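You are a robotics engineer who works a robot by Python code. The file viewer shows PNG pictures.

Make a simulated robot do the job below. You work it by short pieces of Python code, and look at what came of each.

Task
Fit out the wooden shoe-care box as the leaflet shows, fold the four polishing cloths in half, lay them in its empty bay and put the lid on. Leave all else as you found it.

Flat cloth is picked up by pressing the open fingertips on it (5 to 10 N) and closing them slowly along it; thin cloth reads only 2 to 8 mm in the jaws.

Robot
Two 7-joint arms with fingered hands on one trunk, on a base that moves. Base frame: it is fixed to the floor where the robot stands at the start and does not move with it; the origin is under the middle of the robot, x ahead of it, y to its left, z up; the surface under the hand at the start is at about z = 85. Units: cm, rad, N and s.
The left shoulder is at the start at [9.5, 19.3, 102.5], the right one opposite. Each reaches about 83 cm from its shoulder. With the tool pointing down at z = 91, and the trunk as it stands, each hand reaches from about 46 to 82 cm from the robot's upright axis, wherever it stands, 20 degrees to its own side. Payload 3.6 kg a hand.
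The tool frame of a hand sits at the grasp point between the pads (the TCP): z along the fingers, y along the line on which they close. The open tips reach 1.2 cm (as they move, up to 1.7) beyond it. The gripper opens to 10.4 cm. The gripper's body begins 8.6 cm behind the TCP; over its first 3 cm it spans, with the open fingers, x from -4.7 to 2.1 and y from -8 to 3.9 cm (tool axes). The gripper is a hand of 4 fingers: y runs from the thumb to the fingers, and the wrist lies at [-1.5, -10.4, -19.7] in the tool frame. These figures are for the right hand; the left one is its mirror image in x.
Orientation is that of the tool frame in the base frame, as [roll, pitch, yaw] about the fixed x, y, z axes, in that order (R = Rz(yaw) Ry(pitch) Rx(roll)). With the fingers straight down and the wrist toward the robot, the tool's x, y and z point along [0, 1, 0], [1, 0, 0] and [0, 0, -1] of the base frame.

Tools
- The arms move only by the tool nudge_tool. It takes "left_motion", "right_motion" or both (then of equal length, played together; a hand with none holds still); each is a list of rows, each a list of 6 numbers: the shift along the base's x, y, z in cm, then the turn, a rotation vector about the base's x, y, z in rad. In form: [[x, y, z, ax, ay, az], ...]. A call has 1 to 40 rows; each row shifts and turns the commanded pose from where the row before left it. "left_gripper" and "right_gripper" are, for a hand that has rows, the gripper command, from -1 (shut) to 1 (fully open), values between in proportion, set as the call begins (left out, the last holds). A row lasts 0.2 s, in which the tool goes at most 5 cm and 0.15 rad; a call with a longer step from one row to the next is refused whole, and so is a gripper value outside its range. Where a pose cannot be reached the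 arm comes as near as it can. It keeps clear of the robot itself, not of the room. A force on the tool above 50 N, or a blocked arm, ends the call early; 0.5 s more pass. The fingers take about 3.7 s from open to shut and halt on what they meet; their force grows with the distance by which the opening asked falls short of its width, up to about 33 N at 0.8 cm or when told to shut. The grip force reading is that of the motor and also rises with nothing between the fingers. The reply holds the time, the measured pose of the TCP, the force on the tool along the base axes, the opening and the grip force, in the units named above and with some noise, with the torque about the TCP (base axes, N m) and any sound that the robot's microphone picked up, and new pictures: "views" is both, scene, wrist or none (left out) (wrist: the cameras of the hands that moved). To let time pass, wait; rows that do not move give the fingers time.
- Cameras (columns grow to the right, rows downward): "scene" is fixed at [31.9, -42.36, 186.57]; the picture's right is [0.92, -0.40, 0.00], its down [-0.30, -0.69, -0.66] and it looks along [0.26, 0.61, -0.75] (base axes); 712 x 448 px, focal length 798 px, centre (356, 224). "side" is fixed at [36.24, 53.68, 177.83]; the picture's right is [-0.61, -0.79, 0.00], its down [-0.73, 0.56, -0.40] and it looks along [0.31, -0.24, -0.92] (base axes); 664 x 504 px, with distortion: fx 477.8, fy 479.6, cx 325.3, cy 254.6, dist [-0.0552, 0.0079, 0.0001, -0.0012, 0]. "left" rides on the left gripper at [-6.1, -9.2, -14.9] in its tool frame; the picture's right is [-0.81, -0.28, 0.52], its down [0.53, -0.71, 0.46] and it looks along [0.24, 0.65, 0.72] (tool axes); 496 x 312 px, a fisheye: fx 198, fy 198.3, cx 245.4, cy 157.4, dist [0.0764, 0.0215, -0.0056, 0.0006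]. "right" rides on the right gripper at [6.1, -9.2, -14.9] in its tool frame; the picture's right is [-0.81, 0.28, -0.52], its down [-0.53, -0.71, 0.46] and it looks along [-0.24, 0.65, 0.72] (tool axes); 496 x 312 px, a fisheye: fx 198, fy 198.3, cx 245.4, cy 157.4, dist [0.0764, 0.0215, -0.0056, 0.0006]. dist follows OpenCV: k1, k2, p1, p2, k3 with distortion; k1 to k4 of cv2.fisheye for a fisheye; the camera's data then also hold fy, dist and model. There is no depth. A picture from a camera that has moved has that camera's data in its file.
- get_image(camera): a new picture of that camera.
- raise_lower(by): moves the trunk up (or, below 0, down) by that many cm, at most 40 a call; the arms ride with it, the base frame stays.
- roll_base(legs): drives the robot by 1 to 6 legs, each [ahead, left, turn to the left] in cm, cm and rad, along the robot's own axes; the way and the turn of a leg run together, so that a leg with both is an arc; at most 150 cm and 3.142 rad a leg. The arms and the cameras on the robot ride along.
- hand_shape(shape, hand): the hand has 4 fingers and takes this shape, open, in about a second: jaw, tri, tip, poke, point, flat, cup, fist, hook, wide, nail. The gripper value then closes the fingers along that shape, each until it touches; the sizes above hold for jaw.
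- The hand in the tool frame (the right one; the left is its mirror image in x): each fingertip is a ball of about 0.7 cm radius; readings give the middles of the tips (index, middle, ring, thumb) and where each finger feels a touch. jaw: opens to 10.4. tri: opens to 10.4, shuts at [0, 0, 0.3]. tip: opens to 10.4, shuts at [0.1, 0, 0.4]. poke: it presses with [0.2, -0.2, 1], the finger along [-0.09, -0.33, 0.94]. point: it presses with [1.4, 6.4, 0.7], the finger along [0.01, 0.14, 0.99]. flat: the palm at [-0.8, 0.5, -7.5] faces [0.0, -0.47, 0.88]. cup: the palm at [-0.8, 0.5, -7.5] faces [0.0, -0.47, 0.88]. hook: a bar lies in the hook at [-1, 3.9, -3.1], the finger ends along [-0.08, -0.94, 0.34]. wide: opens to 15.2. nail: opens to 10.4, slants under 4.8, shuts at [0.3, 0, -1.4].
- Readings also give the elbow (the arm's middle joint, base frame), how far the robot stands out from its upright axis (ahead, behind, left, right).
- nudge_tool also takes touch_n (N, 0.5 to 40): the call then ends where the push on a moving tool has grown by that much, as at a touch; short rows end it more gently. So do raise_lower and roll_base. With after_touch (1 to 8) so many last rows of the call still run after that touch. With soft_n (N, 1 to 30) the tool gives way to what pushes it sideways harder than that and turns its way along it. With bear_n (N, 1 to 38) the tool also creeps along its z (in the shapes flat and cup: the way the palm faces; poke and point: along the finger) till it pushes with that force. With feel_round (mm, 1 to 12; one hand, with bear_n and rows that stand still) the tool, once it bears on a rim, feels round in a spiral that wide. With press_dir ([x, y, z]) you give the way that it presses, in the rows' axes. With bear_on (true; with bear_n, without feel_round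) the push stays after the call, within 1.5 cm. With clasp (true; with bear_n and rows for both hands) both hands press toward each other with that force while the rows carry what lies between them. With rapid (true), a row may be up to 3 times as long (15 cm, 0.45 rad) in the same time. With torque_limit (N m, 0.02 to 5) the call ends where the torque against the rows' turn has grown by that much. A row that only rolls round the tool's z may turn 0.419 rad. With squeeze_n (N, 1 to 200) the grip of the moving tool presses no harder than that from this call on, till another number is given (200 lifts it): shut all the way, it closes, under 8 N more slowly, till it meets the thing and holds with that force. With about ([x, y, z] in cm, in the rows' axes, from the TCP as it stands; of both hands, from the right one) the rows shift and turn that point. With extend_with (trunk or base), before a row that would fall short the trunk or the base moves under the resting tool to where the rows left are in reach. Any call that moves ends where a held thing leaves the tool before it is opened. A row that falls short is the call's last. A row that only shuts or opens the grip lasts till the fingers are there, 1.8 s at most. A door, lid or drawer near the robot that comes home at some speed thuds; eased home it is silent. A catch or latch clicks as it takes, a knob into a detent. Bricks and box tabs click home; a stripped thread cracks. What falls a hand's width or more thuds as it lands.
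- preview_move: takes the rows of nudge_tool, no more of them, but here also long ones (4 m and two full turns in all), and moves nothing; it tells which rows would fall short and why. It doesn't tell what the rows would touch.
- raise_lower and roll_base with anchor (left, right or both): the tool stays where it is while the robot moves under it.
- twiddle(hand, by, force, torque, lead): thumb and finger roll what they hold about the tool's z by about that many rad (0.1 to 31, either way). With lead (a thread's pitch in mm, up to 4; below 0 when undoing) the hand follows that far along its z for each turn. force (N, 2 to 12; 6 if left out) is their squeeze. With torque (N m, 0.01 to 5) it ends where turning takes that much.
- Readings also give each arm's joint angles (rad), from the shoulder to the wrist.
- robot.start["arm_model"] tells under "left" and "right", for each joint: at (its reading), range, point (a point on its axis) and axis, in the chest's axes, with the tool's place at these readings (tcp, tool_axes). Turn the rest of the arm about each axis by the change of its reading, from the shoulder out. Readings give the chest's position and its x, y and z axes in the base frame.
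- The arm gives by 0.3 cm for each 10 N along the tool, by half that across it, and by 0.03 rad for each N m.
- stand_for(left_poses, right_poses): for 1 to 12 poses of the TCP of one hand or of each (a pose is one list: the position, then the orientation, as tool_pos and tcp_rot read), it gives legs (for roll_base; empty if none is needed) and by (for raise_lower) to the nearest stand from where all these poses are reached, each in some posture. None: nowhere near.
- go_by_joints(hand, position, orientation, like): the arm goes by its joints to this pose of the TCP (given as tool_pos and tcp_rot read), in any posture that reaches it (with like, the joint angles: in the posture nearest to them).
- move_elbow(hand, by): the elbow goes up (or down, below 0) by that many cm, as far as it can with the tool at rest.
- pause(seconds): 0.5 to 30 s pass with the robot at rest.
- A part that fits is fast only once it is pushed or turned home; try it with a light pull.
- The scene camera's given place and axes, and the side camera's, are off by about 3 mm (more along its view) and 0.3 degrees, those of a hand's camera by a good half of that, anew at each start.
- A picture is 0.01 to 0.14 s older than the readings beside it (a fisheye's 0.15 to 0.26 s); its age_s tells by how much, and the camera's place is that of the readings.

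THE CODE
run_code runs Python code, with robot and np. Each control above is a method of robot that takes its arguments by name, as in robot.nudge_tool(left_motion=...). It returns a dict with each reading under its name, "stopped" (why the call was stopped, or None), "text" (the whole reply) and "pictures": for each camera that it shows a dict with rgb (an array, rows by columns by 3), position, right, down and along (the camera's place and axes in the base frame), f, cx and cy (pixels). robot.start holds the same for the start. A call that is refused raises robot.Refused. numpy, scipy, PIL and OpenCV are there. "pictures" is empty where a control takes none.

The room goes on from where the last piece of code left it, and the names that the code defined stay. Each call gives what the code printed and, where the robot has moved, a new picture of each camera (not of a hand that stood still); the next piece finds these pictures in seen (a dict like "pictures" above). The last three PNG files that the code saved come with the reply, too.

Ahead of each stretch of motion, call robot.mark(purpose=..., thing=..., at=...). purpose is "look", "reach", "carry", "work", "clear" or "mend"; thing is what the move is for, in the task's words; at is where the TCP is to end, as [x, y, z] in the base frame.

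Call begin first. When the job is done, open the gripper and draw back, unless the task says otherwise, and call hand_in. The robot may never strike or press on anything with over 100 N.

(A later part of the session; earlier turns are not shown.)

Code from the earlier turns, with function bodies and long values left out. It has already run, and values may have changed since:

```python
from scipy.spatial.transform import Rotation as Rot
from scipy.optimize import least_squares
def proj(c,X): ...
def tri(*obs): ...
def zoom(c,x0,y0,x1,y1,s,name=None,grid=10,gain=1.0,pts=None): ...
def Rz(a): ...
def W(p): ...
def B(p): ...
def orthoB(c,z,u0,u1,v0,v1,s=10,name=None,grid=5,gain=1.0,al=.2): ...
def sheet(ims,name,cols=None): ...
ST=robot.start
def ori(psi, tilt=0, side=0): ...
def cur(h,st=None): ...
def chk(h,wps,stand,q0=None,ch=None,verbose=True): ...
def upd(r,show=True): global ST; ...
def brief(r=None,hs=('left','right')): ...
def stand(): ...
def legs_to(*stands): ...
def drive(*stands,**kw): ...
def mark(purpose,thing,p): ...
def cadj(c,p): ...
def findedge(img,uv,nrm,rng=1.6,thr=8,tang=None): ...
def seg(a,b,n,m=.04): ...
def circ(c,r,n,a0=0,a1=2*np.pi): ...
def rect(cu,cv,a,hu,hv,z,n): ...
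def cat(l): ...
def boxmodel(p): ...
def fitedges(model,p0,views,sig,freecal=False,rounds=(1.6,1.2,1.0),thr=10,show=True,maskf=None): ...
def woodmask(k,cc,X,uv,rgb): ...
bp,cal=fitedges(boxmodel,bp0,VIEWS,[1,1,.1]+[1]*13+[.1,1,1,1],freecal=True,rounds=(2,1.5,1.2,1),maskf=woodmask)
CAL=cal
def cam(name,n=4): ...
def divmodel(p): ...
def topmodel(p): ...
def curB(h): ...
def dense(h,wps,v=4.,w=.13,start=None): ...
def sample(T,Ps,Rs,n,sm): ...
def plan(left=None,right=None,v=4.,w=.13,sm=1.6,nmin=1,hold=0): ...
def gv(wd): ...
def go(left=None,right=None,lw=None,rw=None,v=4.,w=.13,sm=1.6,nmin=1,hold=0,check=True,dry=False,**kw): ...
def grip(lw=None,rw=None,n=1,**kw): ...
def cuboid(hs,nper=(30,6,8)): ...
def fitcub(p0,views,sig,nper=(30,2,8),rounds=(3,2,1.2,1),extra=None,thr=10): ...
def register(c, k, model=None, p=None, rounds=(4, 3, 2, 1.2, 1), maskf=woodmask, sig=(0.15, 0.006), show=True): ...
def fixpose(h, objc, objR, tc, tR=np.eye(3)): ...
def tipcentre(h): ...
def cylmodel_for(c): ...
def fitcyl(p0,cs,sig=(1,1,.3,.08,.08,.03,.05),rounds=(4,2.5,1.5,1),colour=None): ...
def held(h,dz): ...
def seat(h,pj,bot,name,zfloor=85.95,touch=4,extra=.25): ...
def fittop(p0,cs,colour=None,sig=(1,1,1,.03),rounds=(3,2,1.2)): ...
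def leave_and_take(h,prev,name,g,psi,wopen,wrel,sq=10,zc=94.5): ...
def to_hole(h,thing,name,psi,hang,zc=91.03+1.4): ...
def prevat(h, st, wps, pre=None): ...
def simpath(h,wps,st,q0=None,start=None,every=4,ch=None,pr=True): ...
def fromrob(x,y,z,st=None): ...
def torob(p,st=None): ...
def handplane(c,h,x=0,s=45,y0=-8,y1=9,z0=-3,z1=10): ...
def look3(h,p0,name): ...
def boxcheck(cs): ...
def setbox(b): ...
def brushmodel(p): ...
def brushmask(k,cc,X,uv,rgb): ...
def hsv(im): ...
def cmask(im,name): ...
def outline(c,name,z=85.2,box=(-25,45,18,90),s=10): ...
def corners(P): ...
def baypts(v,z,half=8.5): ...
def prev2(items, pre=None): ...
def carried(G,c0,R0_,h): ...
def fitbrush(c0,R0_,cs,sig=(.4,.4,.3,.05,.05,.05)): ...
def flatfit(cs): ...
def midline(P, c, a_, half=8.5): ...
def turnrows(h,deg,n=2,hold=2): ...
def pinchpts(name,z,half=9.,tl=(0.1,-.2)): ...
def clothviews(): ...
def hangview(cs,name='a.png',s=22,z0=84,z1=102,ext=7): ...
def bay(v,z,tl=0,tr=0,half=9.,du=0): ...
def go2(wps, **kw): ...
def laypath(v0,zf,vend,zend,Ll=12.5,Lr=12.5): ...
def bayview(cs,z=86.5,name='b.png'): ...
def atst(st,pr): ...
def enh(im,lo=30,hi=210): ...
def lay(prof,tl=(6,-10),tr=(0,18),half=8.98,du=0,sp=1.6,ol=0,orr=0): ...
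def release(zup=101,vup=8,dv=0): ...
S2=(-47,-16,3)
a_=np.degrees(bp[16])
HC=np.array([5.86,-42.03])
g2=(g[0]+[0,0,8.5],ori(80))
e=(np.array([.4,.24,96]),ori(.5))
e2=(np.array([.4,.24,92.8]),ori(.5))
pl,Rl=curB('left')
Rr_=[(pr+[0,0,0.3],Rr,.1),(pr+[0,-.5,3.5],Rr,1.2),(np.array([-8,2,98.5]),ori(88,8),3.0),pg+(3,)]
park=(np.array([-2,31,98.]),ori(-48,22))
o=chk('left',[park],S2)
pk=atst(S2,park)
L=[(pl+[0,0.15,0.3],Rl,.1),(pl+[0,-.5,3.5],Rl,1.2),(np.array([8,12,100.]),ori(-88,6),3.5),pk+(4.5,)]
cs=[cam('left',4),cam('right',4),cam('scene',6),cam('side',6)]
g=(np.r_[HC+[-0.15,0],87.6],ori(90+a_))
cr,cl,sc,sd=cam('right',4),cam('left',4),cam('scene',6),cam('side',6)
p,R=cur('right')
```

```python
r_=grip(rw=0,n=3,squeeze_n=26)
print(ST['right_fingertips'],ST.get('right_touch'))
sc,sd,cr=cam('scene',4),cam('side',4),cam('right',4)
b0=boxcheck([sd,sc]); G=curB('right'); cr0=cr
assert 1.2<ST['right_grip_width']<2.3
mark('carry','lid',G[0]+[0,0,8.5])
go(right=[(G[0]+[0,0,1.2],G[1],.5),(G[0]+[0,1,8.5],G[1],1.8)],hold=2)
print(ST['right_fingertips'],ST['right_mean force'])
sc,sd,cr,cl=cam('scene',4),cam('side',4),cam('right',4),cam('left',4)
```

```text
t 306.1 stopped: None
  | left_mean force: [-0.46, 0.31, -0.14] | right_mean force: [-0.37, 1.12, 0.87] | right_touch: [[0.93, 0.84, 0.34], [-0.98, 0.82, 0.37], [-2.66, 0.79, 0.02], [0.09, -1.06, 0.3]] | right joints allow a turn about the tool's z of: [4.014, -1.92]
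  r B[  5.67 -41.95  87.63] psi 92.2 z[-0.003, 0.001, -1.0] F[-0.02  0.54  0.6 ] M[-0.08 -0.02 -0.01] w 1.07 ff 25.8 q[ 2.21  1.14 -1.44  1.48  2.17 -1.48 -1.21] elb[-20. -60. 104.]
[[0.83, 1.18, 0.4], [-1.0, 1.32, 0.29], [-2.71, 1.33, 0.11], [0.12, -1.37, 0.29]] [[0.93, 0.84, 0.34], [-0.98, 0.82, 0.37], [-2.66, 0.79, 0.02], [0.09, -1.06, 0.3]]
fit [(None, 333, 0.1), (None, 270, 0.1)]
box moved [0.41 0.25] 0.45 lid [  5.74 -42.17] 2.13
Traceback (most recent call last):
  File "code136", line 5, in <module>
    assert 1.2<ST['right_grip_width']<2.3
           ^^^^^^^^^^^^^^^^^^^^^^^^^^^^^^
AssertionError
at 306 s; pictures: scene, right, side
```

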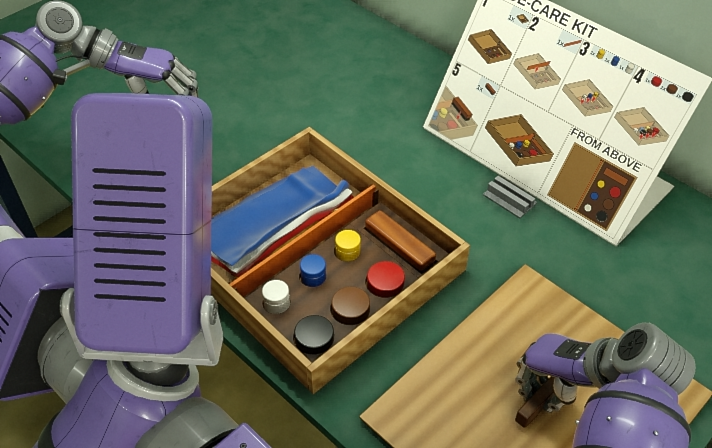

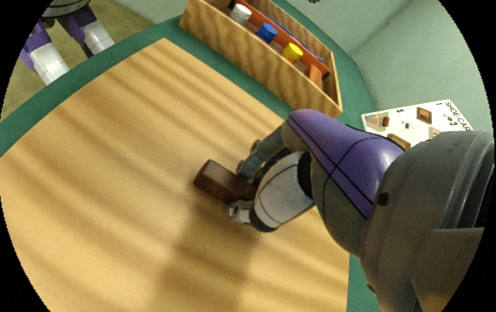

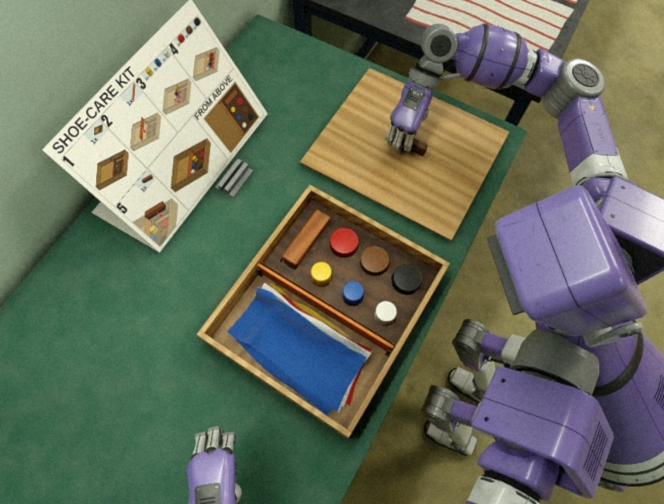

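```python
mark('carry','lid',G[0]+[0,1,8.5])
go(right=[(G[0]+[0,0,1.2],G[1],.5),(G[0]+[0,1,8.5],G[1],1.8)],hold=2)
print(ST['right_fingertips'],ST['right_mean force'])
sc,sd,cr,cl=cam('scene',4),cam('side',4),cam('right',4),cam('left',4)
```

```text
t 308.8 stopped: None
  | left_mean force: [-0.44, 0.31, -0.17] | right_mean force: [0.08, 0.12, -4.18] | right_touch: [[0.63, 0.91, 0.49], [-1.02, 0.69, 0.32], [-2.71, 0.46, -0.06], [0.2, -0.81, 0.32]] | right joints allow a turn about the tool's z of: [4.189, -1.396]
  r B[  5.76 -40.9   96.09] psi 92.3 z[-0.003, 0.001, -1.0] F[ 0.35  0.09 -4.1 ] M[-0.04 -0.02  0.  ] w 0.83 ff 25.9 q[ 2.34  1.07 -1.35  1.41  2.19 -1.64 -1.08] elb[-18. -59. 106.]
[[0.55, 1.31, 0.6], [-1.12, 1.19, 0.28], [-2.7, 0.93, 0.03], [0.27, -1.41, 0.32]] [0.08, 0.12, -4.18]
at 309 s; pictures: scene, right, side
```

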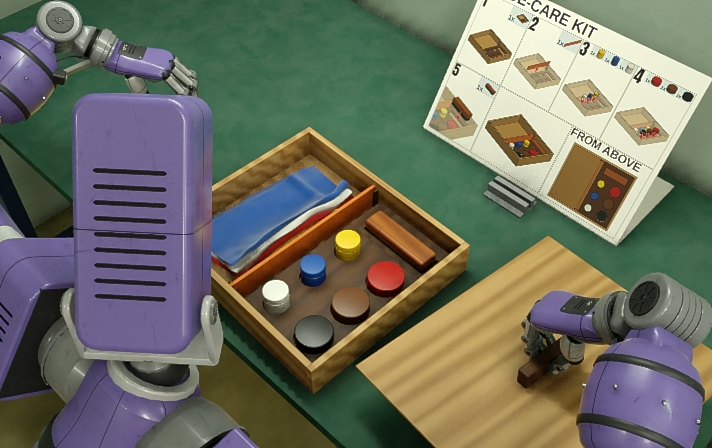

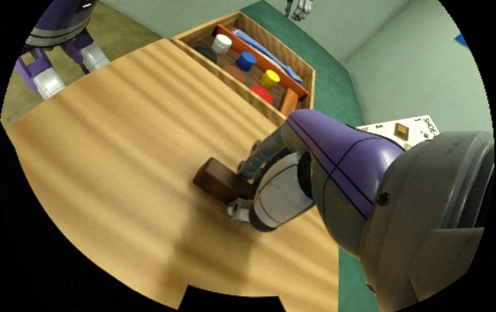

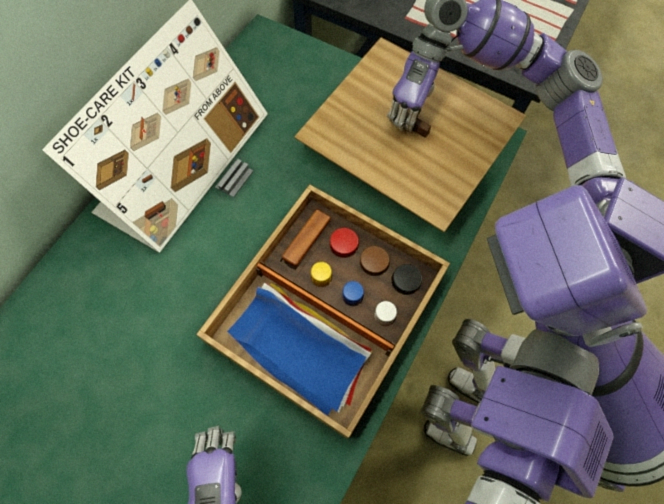

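```python
def lidcorn(p):
    Rm=Rot.from_rotvec(p[3:6]).as_matrix(); return np.array([[su*19.05,sv*16.55,0] for su,sv in((1,1),(1,-1),(-1,-1),(-1,1))])@Rm.T+p[:3]
obs=[(sd,0,(294,137)),(sd,1,(380,39)),(sd,2,(526,115)),(sd,3,(444,230)),(sc,0,(549,236)),(sc,3,(356,367)),(cr,3,(171,38))]
s=least_squares(lambda p:np.concatenate([proj(c,W(lidcorn(p)[i]))-np.array(uv) for c,i,uv in obs]),[5.8,-41,94.5,0,0,0]); print(s.x,np.degrees(s.x[3:]),s.fun.round(1))
def lidmodel(p):
    X,T=cat(rect(0,0,0,19.08,16.56,0,40)); Rm=Rot.from_rotvec(p[3:6]).as_matrix(); return X@Rm.T+p[:3],T@Rm.T
def fitlid(p0,cs_,rounds=(3,2,1.2,1),maskf=woodmask):
    p=fitedges(lidmodel,p0,[(None,c) for c in cs_],[2,2,2,.1,.1,.1],rounds=rounds,maskf=maskf); print('lid',p[:3].round(2),np.degrees(p[3:]).round(2)); return p
lp=fitlid(s.x,[sc,sd,cr]); lp2=fitlid(s.x,[sc,sd])
```

```text
[  5.64 -41.62  94.36  -0.05   0.03  -0.06] [-2.74  1.85 -3.65] [ 1.7 -1.9  1.2  1.   1.  -0.5  4.3 -2.6 -3.5 -0.5 -0.8 -0.2  4.8  4.6]
fit [(None, 54, 0.49), (None, 150, 0.11), (None, 25, 0.06)]
lid [  5.9  -41.03  94.5 ] [-5.46  0.98 -4.14]
fit [(None, 66, 0.1), (None, 150, 0.11)]
lid [  5.94 -41.15  94.34] [-5.72  1.34 -4.41]
at 309 s; pictures: none, as the robot has not moved
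```

```python
lp=(lp+lp2)/2; c0=lp[:3]; R0=Rot.from_rotvec(lp[3:]).as_matrix(); GL=curB('right')
bc=np.array([0.41,0.25]); ba=np.radians(0.45)
y0=lp[5]; y1=ba-np.pi/2
wps=[]
for s_,z,lev in [(0.04,96.6,1),(0.3,97.3,1),(0.65,97.3,1),(0.95,96.5,1),(1,95.0,1)]:
    c=np.r_[c0[:2]+(bc-c0[:2])*s_,z]; wps.append(fixpose('right',c0,R0,c,Rz(y0+(y1-y0)*min(1,s_*1.03))))
chk('right',wps,stand())
mark('carry','lid',wps[-1][0])
go(right=wps,v=3,w=.09,sm=2.5,hold=1)
print(ST['right_fingertips'])
sc,sd,cr,cl=cam('scene',6),cam('side',6),cam('right',6),cam('left',6)
c1,R1=carried(GL,c0,R0,'right'); lp=fitlid(np.r_[c1,Rot.from_matrix(R1).as_rotvec()],[sc,sd,cr,cl]); print(Rot.from_rotvec(lp[3:]).as_euler('zyx',degrees=True))
```

```text
[  5.5  -39.4   98.27] q [ 2.36  1.09 -1.31  1.44  2.24 -1.58 -1.01] err 0.0 elbow [-19. -60. 106.]
[  4.1  -28.57  98.97] q [ 2.45  1.07 -1.38  1.86  1.98 -1.19 -0.27] err 0.0 elbow [-19. -59. 107.]
[  2.25 -14.03  98.97] q [ 2.64  0.68 -1.54  2.07  1.42 -1.21  0.94] err 0.0 elbow [-13. -50. 114.]
[ 0.69 -1.61 98.17] q [ 2.73  0.11 -1.61  1.81  1.34 -1.51  1.6 ] err 0.0 elbow [-10. -33. 118.]
[ 0.42  0.45 96.67] q [ 2.71  0.03 -1.63  1.76  1.32 -1.52  1.66] err 0.0 elbow [-10. -31. 117.]
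t 313.6 stopped: None
  | right_touch: [[0.33, 0.93, 0.38], [-1.17, 0.63, 0.36], [-2.58, 0.33, -0.21], [-0.14, -1.03, 0.26]] | right joints allow a turn about the tool's z of: [1.222, -2.793]
  r B[ 0.44  0.47 96.65] psi 7.2 z[0.095, -0.018, -0.995] F[ 0.28 -0.42 -4.  ] M[0.04 0.09 0.07] w 0.91 ff 26.4 q[ 2.67  0.03 -1.6   1.76  1.29 -1.56  1.66] elb[ -9. -31. 117.]
[[0.33, 1.38, 0.43], [-1.27, 1.21, 0.25], [-2.67, 0.76, -0.19], [0.04, -1.41, 0.33]]
fit [(None, 22, 0.33), (None, 48, 0.36), (None, 24, 0.18), (None, 86, 0.22)]
lid [ 0.28  0.43 95.07] [ -0.24  -3.05 -89.6 ]
[-89.65  -1.8   -2.09]
at 314 s; pictures: scene, right, side
```

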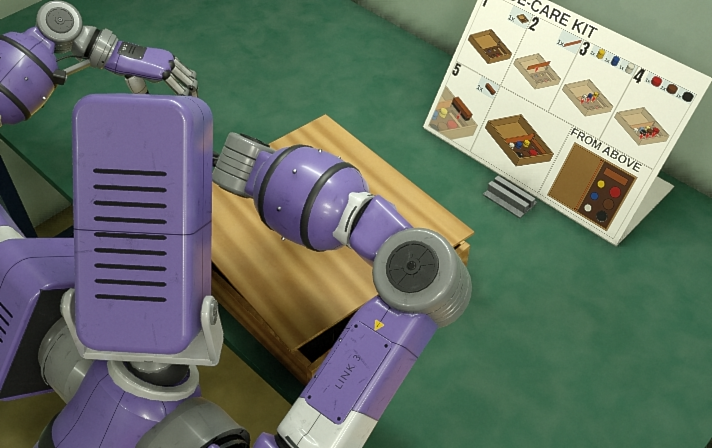

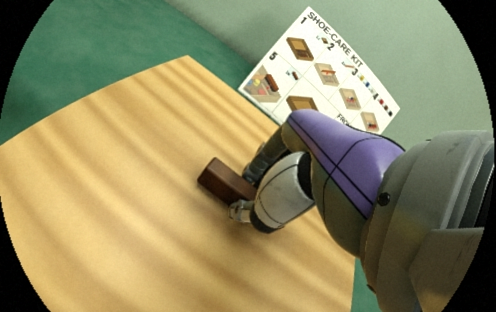

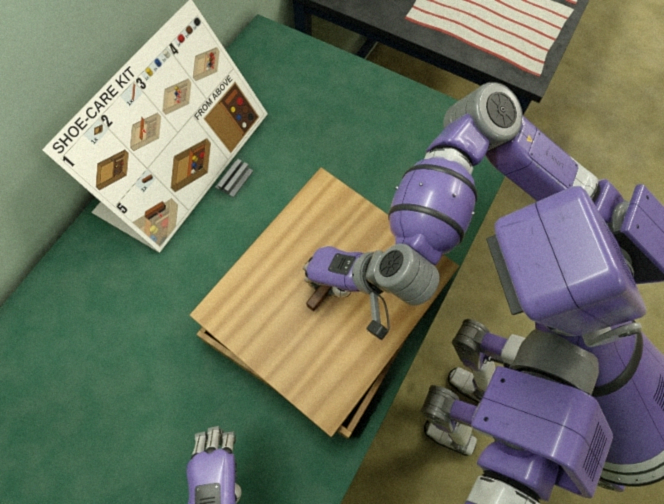

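```python
# lid-local corners: 0(+,+) 1(+,-) 2(-,-) 3(-,+); turned by -90: 0 far right, 1 near right, 2 near left, 3 far left
obs=[(sd,0,(321,167.5)),(sd,3,(190.5,315)),(sd,2,(333,437)),(sc,3,(325.5,114)),(sc,0,(474.5,235)),(sc,1,(298,349)),(cr,3,(187,55))]
s=least_squares(lambda p:np.concatenate([proj(c,W(lidcorn(p)[i]))-np.array(uv) for c,i,uv in obs]),lp); print(s.x,s.fun.round(1))
lp=fitlid(s.x,[sc,sd,cr,cl]); print(Rot.from_rotvec(lp[3:]).as_euler('zyx',degrees=True)); print(lidcorn(lp).round(2))
X=lidmodel(lp)[0]
sheet([zoom(cl,230,10,470,200,3.6,gain=1.3,pts=proj(cl,W(X))),zoom(sd,180,150,470,450,2.4,pts=proj(sd,W(X)))],'a.png',2)
```

```text
[ 0.81  0.06 95.13 -0.06 -0.03 -1.65] [-2.8  1.4 -1.2  1.5  1.4 -1.6 -2.2 -0.2  0.9 -0.5 -2.5  0.3  4.4  2.3]
fit [(None, 102, 0.21), (None, 143, 0.1), (None, 38, 0.32), (None, 83, 0.43)]
lid [ 0.76  0.18 94.77] [ -2.26  -5.02 -95.61]
[-95.74  -1.5   -4.65]
[[ 15.31 -20.33  96.82]
 [-17.61 -17.1   95.69]
 [-13.8   20.69  92.72]
 [ 19.12  17.46  93.85]]
at 314 s; pictures: a.png
```

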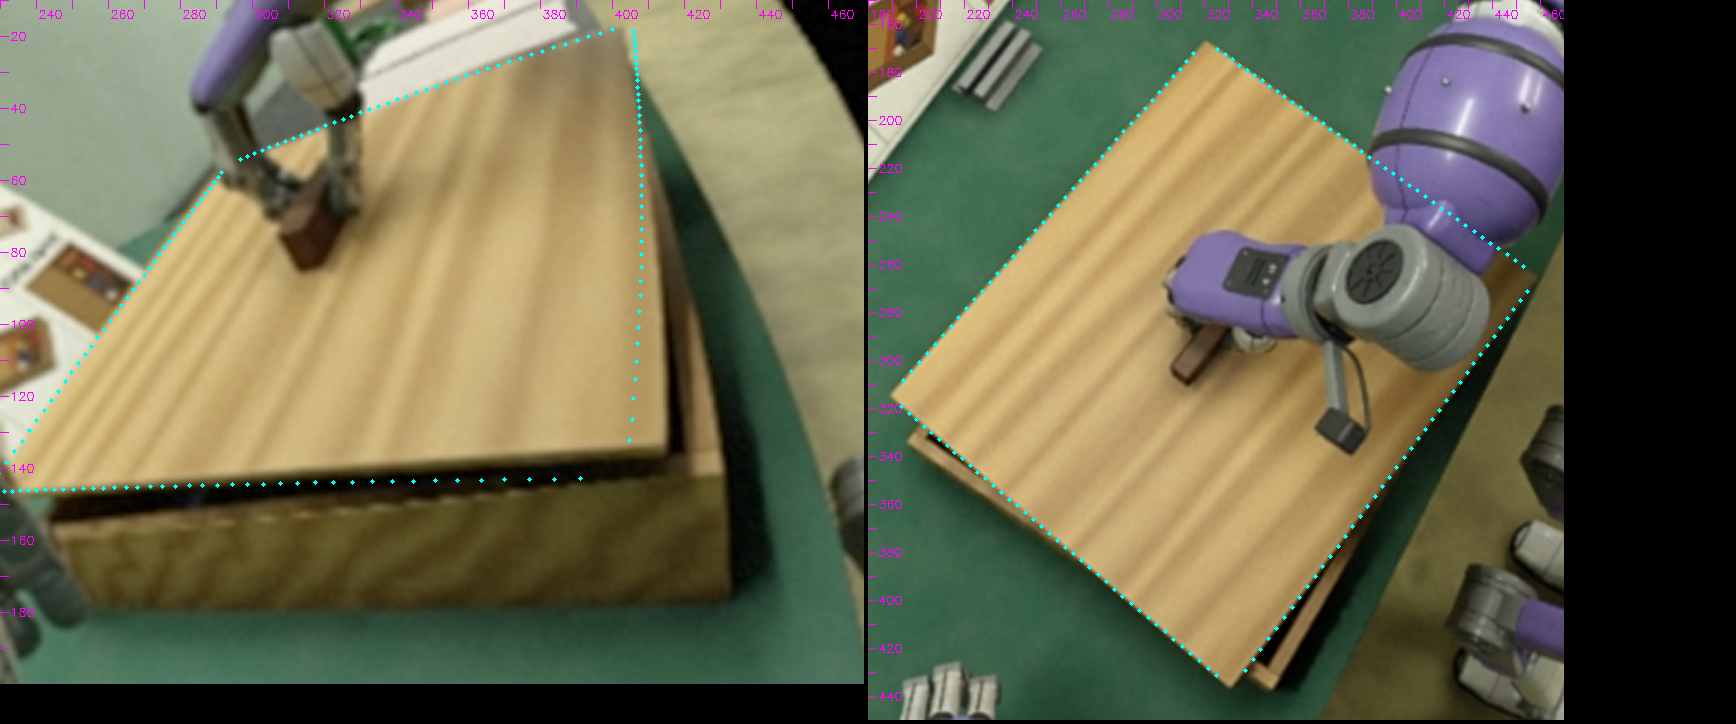

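```python
obs2=obs+[(cl,2,(411,134)),(cl,1,(399,16))]
s=least_squares(lambda p:np.concatenate([proj(c,W(lidcorn(p)[i]))-np.array(uv) for c,i,uv in obs2]),lp); print(s.x,s.fun.round(1))
lp=fitlid(s.x,[sc,sd,cr,cl]); print(Rot.from_rotvec(lp[3:]).as_euler('zyx',degrees=True)); print(lidcorn(lp).round(2))
X=lidmodel(lp)[0]; Xb=cat(rect(bp[0],bp[1],bp[2],bp[4],bp[5],bp[3],30))[0]; XX=W(np.vstack([X,Xb]))
sheet([zoom(cl,230,10,470,200,3.3,gain=1.3,pts=proj(cl,XX)),zoom(sd,180,150,470,450,2.2,pts=proj(sd,XX)),zoom(sc,200,100,490,400,2.4,pts=proj(sc,XX)),zoom(cr,0,30,380,312,2.1,pts=proj(cr,W(X)))],'a.png',2)
```

```text
[ 0.75  0.09 94.87 -0.05 -0.05 -1.65] [-3.3  0.8 -0.8  2.6  2.3 -1.3 -3.1  0.5  0.7 -2.5 -2.   2.   3.1  2.9 -3.6 -0.8  4.2 -0.7]
fit [(None, 103, 0.2), (None, 143, 0.1), (None, 38, 0.31), (None, 84, 0.44)]
lid [ 0.76  0.18 94.77] [ -2.27  -5.01 -95.61]
[-95.73  -1.49  -4.65]
[[ 15.32 -20.33  96.82]
 [-17.61 -17.1   95.7 ]
 [-13.8   20.69  92.72]
 [ 19.12  17.46  93.84]]
at 314 s; pictures: a.png
```

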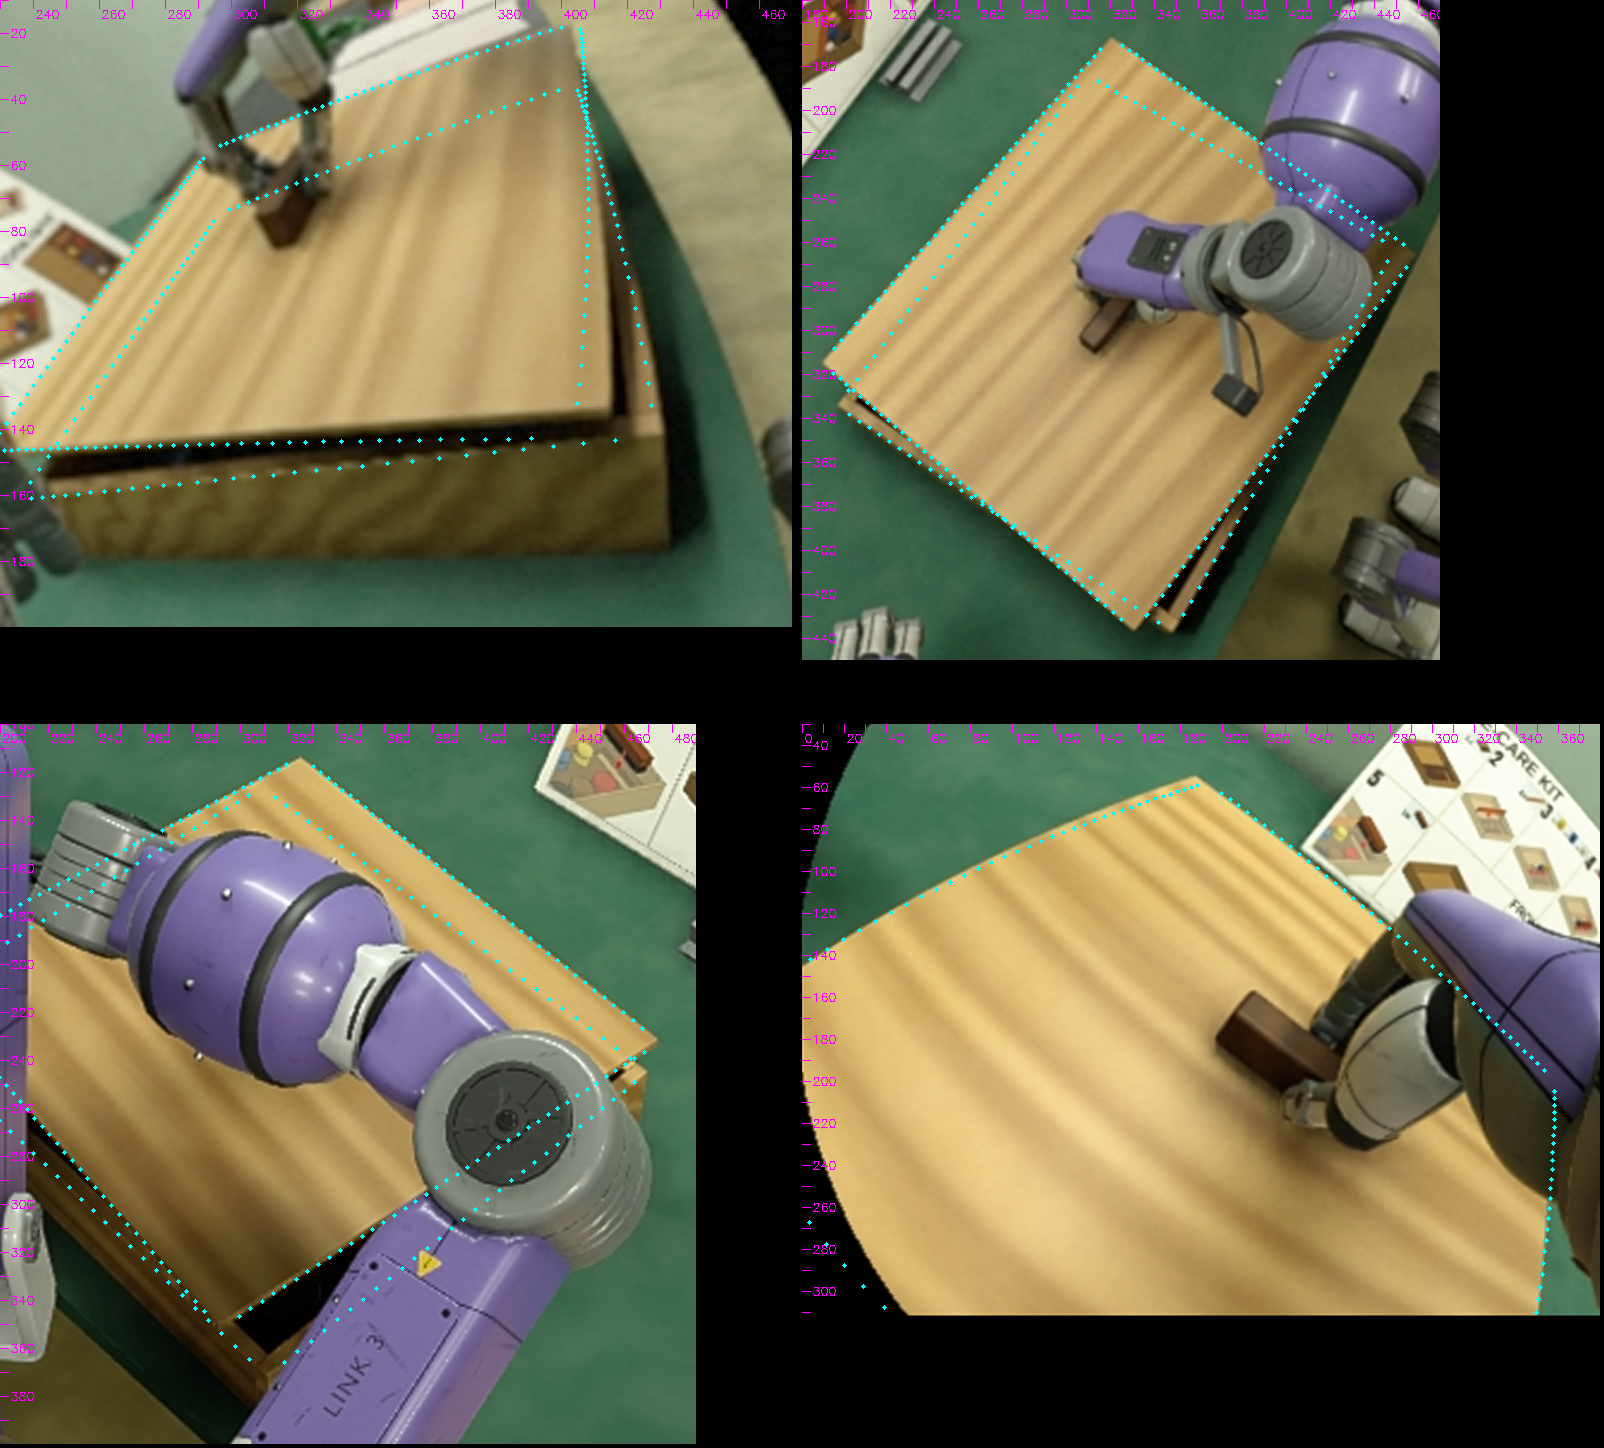

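```python
print(CAL)
raw=robot.get_image(camera='left'); print({k:v for k,v in (raw['pictures']['left']).items() if k!='rgb'})
p,R=cur('left'); print(p+R@[-6.1,-9.2,-14.9], R@[0.24,0.65,0.72])
sheet([zoom(cl,370,100,450,190,8,gain=1.5),zoom(cl,215,120,295,190,8,gain=1.5),zoom(cl,370,0,450,70,8,gain=1.3),zoom(sd,310,400,380,450,10,gain=1.3)],'a.png',2)
```

```text
{'S': array([ 0.01, -0.11,  0.13, -0.  ,  0.  , -0.  ]), 'D': array([-0.08,  0.09,  0.12, -0.  , -0.  , -0.  ]), 'R': array([ 0.01, -0.2 ,  0.12, -0.01, -0.  ,  0.  ]), 'L': array([ 0.09, -0.01,  0.  ,  0.  ,  0.  , -0.  ])}
{'position': array([ 30.4 ,  66.44, 108.52]), 'right': array([-0.44, -0.68, -0.58]), 'down': array([-0.18,  0.7 , -0.69]), 'along': array([ 0.88, -0.2 , -0.43]), 'f': 198.0, 'cx': 245.4, 'cy': 157.4, 'fy': 198.3, 'dist': array([ 0.08,  0.02, -0.01,  0.  ]), 'model': 'fisheye', 'age_s': 0.251}
[ 30.37  66.43 108.51] [ 0.88 -0.21 -0.43]
at 314 s; pictures: a.png
```

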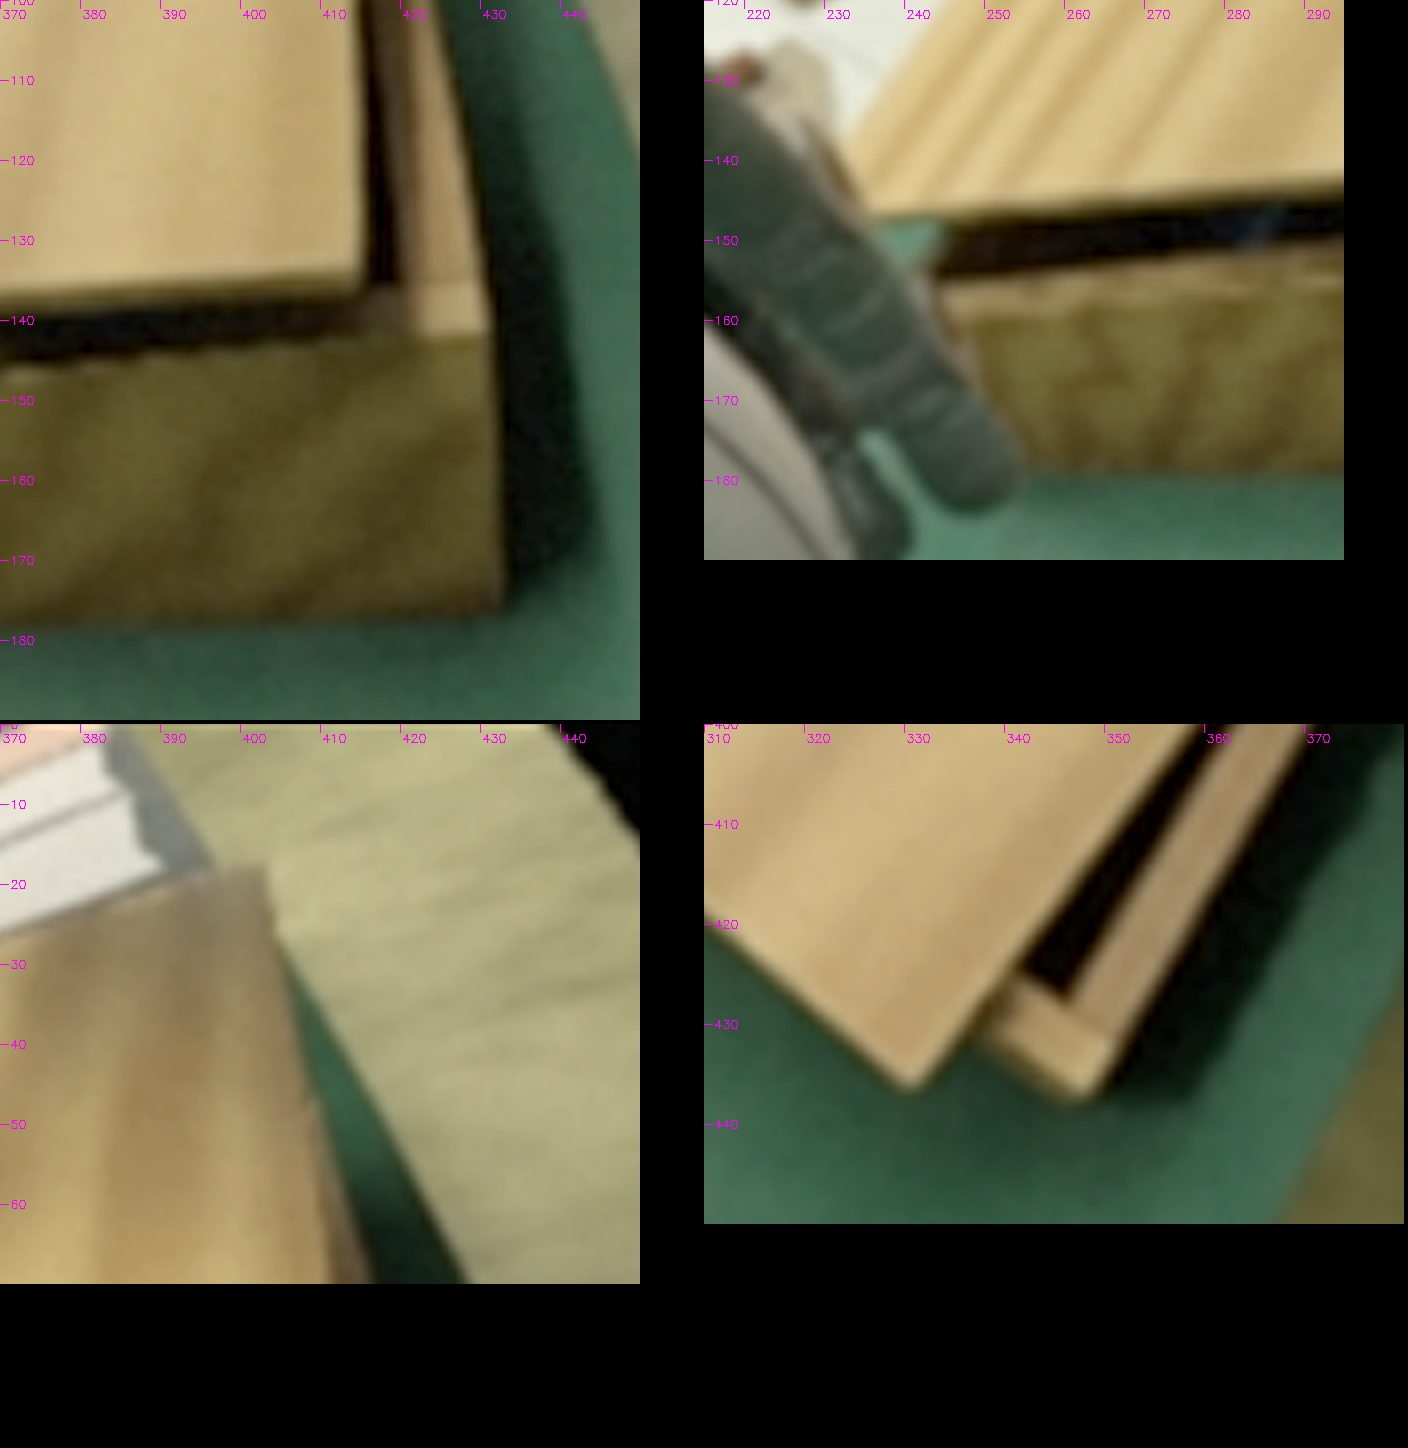

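```python
X,e=tri((cl,(415,132.7)),(sd,(330.6,437))); print(B(X),e)
X,e=tri((cl,(431,142)),(sd,(348,438.5))); print('box',B(X),e)
sheet([zoom(sc,280,330,320,370,12,gain=1.5),zoom(sc,305,100,345,140,12),zoom(sc,450,215,490,255,12),zoom(sd,300,150,340,190,12),zoom(sd,175,295,215,335,12),zoom(cr,165,35,205,75,12)],'a.png',3)
```

```text
[-14.44  20.87  93.97] [array([-6.8,  1. ]), array([3.5, 2.2])]
box [-16.46  19.38  91.21] [array([-0.9,  0.1]), array([0.5, 0.4])]
at 314 s; pictures: a.png
```

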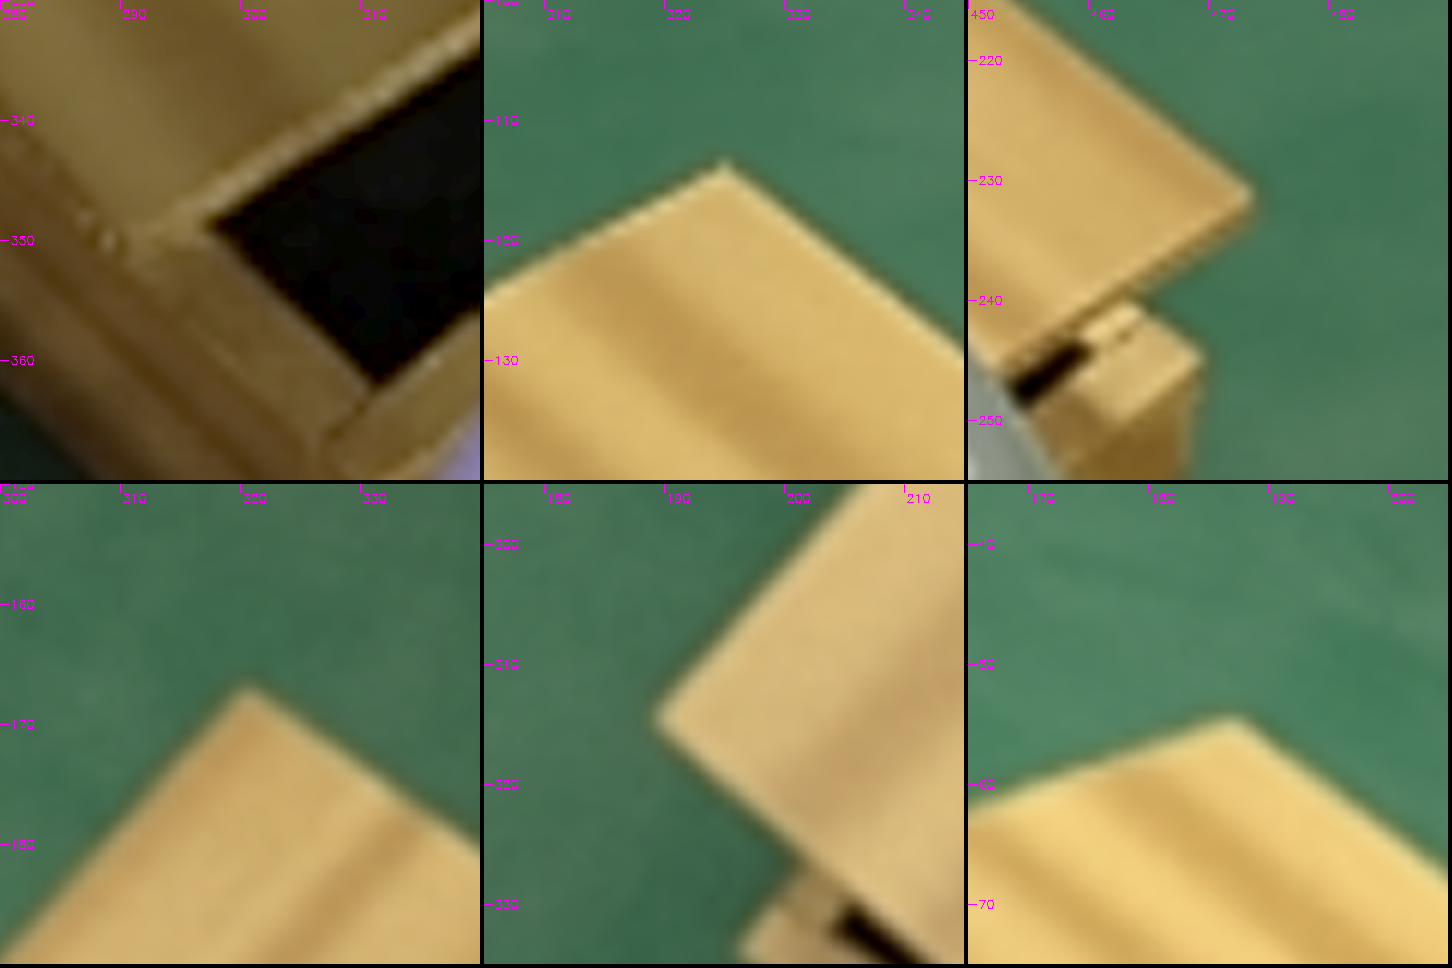

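```python
r_=robot.pause(seconds=0.5); upd(r_,False); brief(r_,['right']); print(ST['right_fingertips'])
sc,sd,cr,cl=cam('scene',4),cam('side',4),cam('right',4),cam('left',4)
lpa=fitlid(lp,[sc,sd]); lp=fitlid(lpa,[sc,sd,cr,cl]); print(Rot.from_rotvec(lp[3:]).as_euler('zyx',degrees=True)); print(lidcorn(lpa).round(2)); print(lidcorn(lp).round(2))
X=lidmodel(lp)[0]; XX=W(np.vstack([X,Xb]))
sheet([zoom(cl,230,10,470,200,3.3,gain=1.3,pts=proj(cl,XX)),zoom(sd,180,150,470,450,2.2,pts=proj(sd,XX)),zoom(sc,200,100,490,400,2.4,pts=proj(sc,XX)),zoom(cr,0,30,380,312,2.1,pts=proj(cr,W(X)))],'a.png',2)
```

```text
t 314.1 stopped: None
  | left_mean force: [-0.35, 0.5, -0.03] | right_mean force: [0.4, -0.35, -4.02] | right_touch: [[0.37, 0.87, 0.43], [-1.05, 0.6, 0.19], [-2.61, 0.45, -0.21], [-0.06, -0.94, 0.31]]
  r B[ 0.41  0.39 96.67] psi 6.9 z[0.095, -0.017, -0.995] F[ 0.44 -0.26 -4.4 ] M[-0.    0.09  0.05] w 0.91 ff 26.1 q[ 2.67  0.03 -1.6   1.77  1.29 -1.56  1.66] elb[ -9. -31. 117.]
[[0.41, 1.19, 0.35], [-1.27, 1.21, 0.25], [-2.67, 0.76, -0.19], [-0.01, -1.51, 0.31]]
fit [(None, 99, 0.11), (None, 142, 0.1)]
lid [ 0.73  0.21 94.8 ] [ -1.68  -4.38 -93.53]
fit [(None, 98, 0.21), (None, 141, 0.11), (None, 68, 0.31), (None, 119, 0.18)]
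lid [ 0.67  0.22 94.98] [ -2.3   -4.54 -93.74]
[-93.85  -1.27  -4.36]
[[ 16.03 -19.77  96.57]
 [-16.99 -17.75  95.52]
 [-14.58  20.19  93.02]
 [ 18.44  18.17  94.07]]
[[ 15.9  -19.82  96.85]
 [-17.11 -17.66  95.95]
 [-14.56  20.25  93.11]
 [ 18.46  18.09  94.01]]
at 314 s; pictures: scene, side, a.png
```

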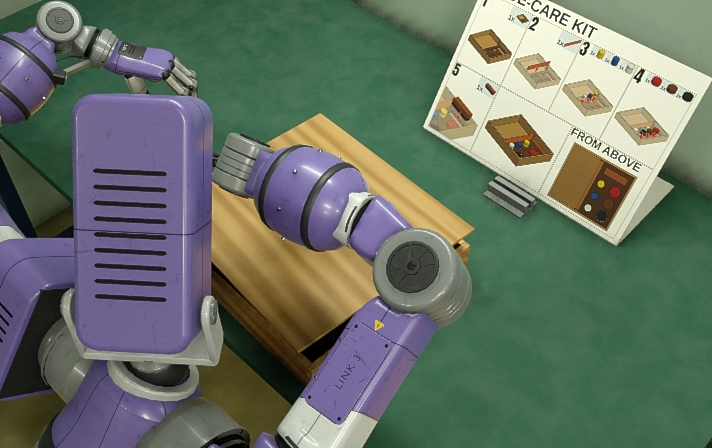

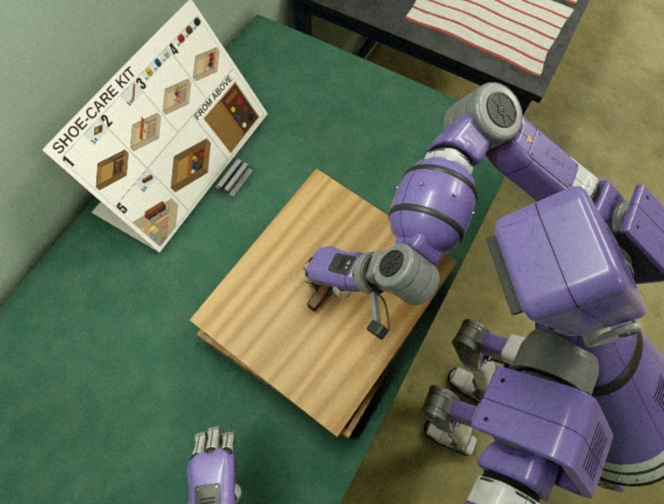

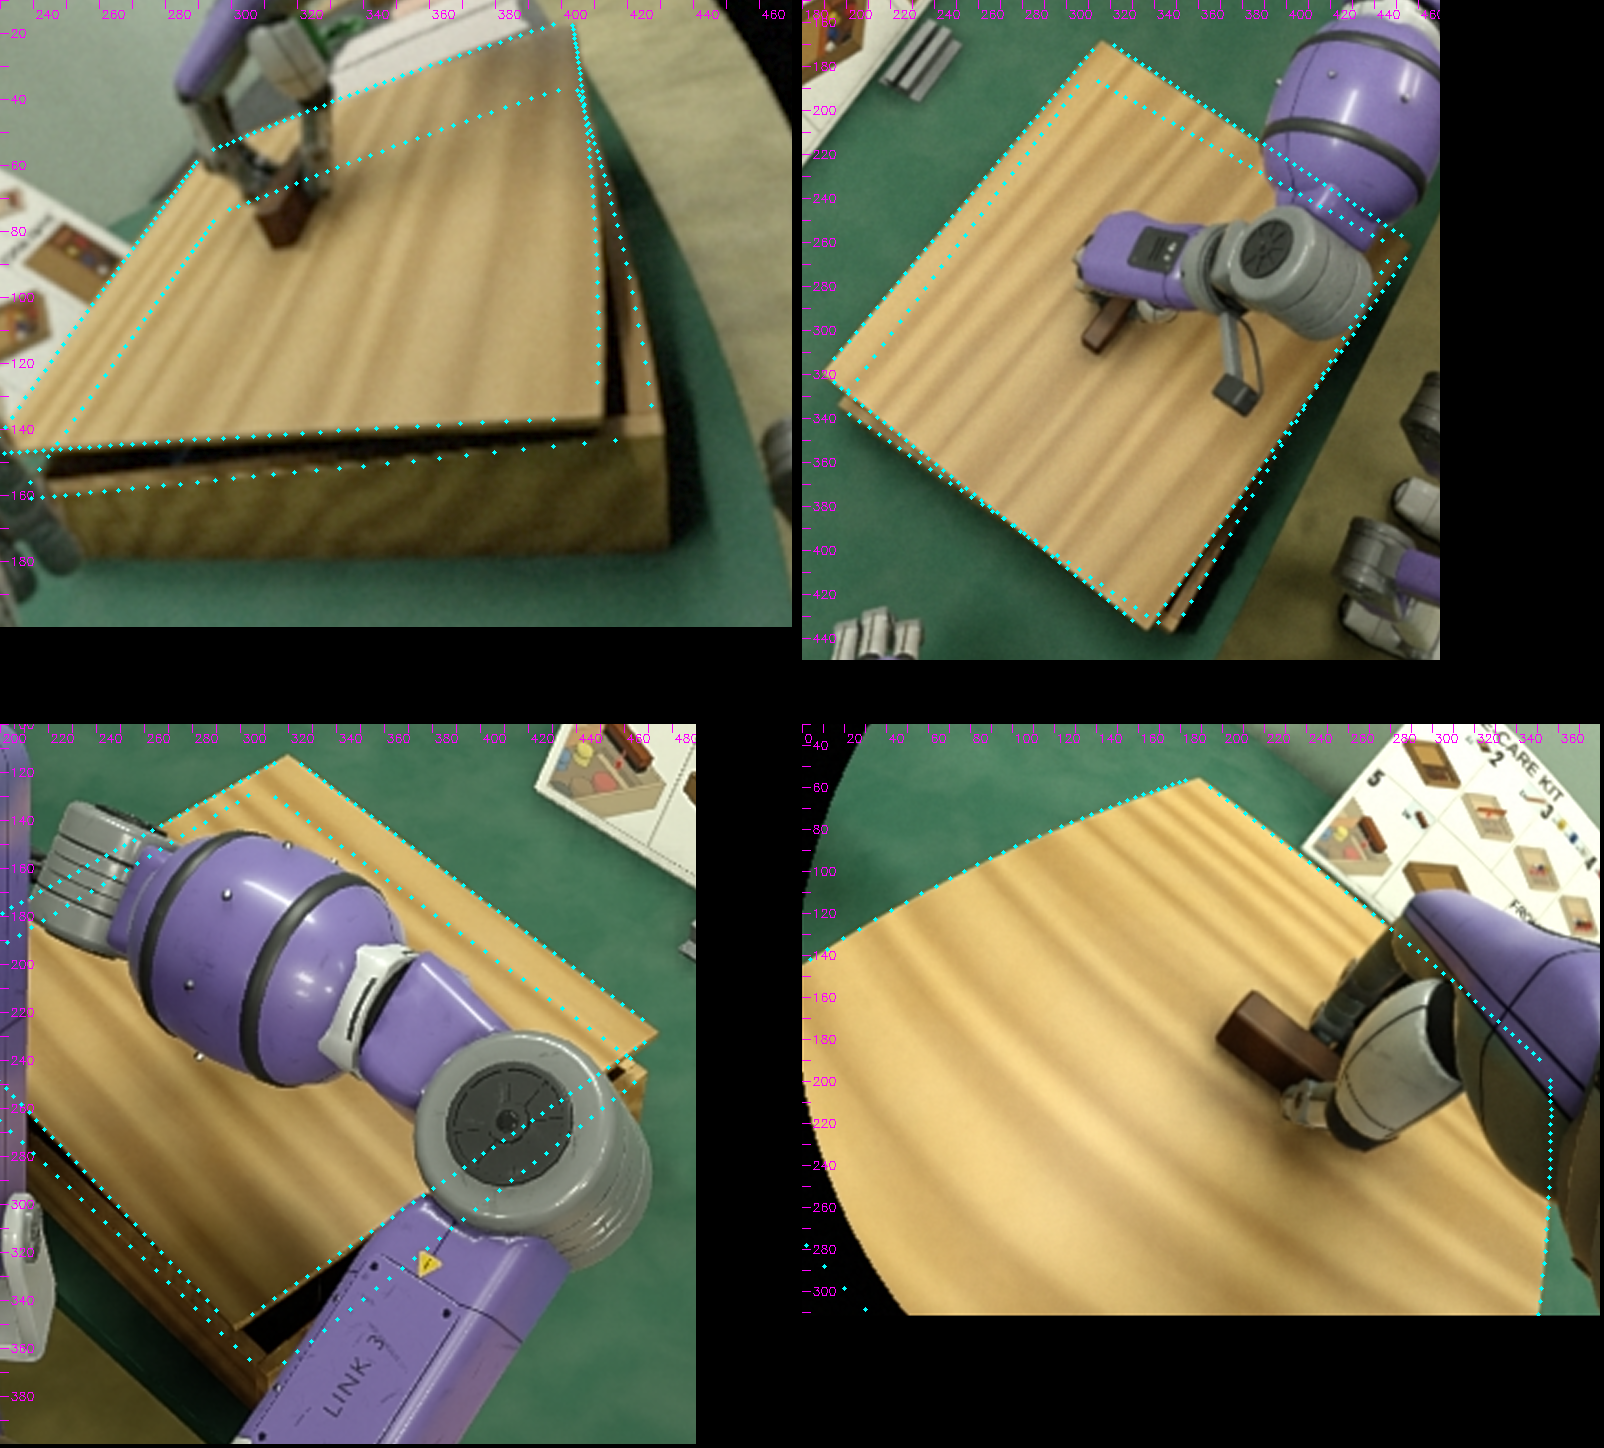

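```python
Rt=Rz(ba-np.pi/2)
def lidto(lp,z,**kw):
    return fixpose('right',lp[:3],Rot.from_rotvec(lp[3:]).as_matrix(),np.r_[bc,z],Rt)
lpm=lp.copy(); lpm[5]-=np.radians(0.3)
t1=lidto(lpm,94.3); t2=lidto(lpm,93.1); GL=curB('right')
mark('carry','lid',t2[0])
go(right=[t1,t2],v=.5,w=.018,sm=3,hold=4)
print(ST['right_fingertips'])
sc,sd,cr,cl=cam('scene',4),cam('side',4),cam('right',4),cam('left',4)
c1,R1=carried(GL,lpm[:3],Rot.from_rotvec(lpm[3:]).as_matrix(),'right'); p0=np.r_[c1,Rot.from_matrix(R1).as_rotvec()]
lpa=fitlid(p0,[sc,sd]); lp=fitlid(lpa,[sc,sd,cr,cl]); print(Rot.from_rotvec(lp[3:]).as_euler('zyx',degrees=True)); print(lidcorn(lpa).round(2)); print(lidcorn(lp).round(2))
def lidshow(lp):
    X=lidmodel(lp)[0]; XX=W(X)
    sheet([zoom(cl,230,10,470,200,3.3,gain=1.3,pts=proj(cl,XX)),zoom(sd,180,150,470,450,2.2,pts=proj(sd,XX)),zoom(sc,200,100,490,400,2.4,pts=proj(sc,XX)),zoom(cr,0,30,380,312,2.1,pts=proj(cr,W(X)))],'a.png',2)
lidshow(lp)
```

```text
t 317.6 stopped: None
  | left_mean force: [-0.54, 0.24, 0.0] | right_mean force: [-0.1, 0.01, -4.24] | right_touch: [[0.37, 0.92, 0.36], [-1.06, 0.63, 0.4], [-2.66, 0.46, -0.14], [-0.25, -1.01, 0.27]] | right joints allow a turn about the tool's z of: [1.571, -2.967]
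  r B[ 0.19  0.28 94.84] psi 10.9 z[0.07, 0.061, -0.996] F[-0.19  0.07 -4.4 ] M[ 0.01 -0.01  0.01] w 0.86 ff 26.2 q[ 2.61  0.11 -1.59  1.86  1.23 -1.47  1.67] elb[ -8. -33. 115.]
[[0.41, 1.19, 0.35], [-1.14, 1.18, 0.43], [-2.69, 0.9, -0.19], [-0.21, -1.59, 0.22]]
fit [(None, 109, 0.11), (None, 140, 0.09)]
lid [ 0.44  0.15 93.05] [  0.37   0.46 -87.44]
fit [(None, 113, 0.11), (None, 140, 0.11), (None, 68, 0.1), (None, 118, 0.2)]
lid [ 0.41  0.13 93.12] [  0.29   0.37 -87.47]
[-87.47   0.07   0.42]
[[ 17.82 -18.14  92.86]
 [-15.24 -19.62  92.89]
 [-16.94  18.44  93.24]
 [ 16.12  19.92  93.21]]
[[ 17.79 -18.17  92.97]
 [-15.28 -19.63  92.99]
 [-16.96  18.44  93.27]
 [ 16.11  19.9   93.25]]
at 318 s; pictures: scene, right, side, a.png
```

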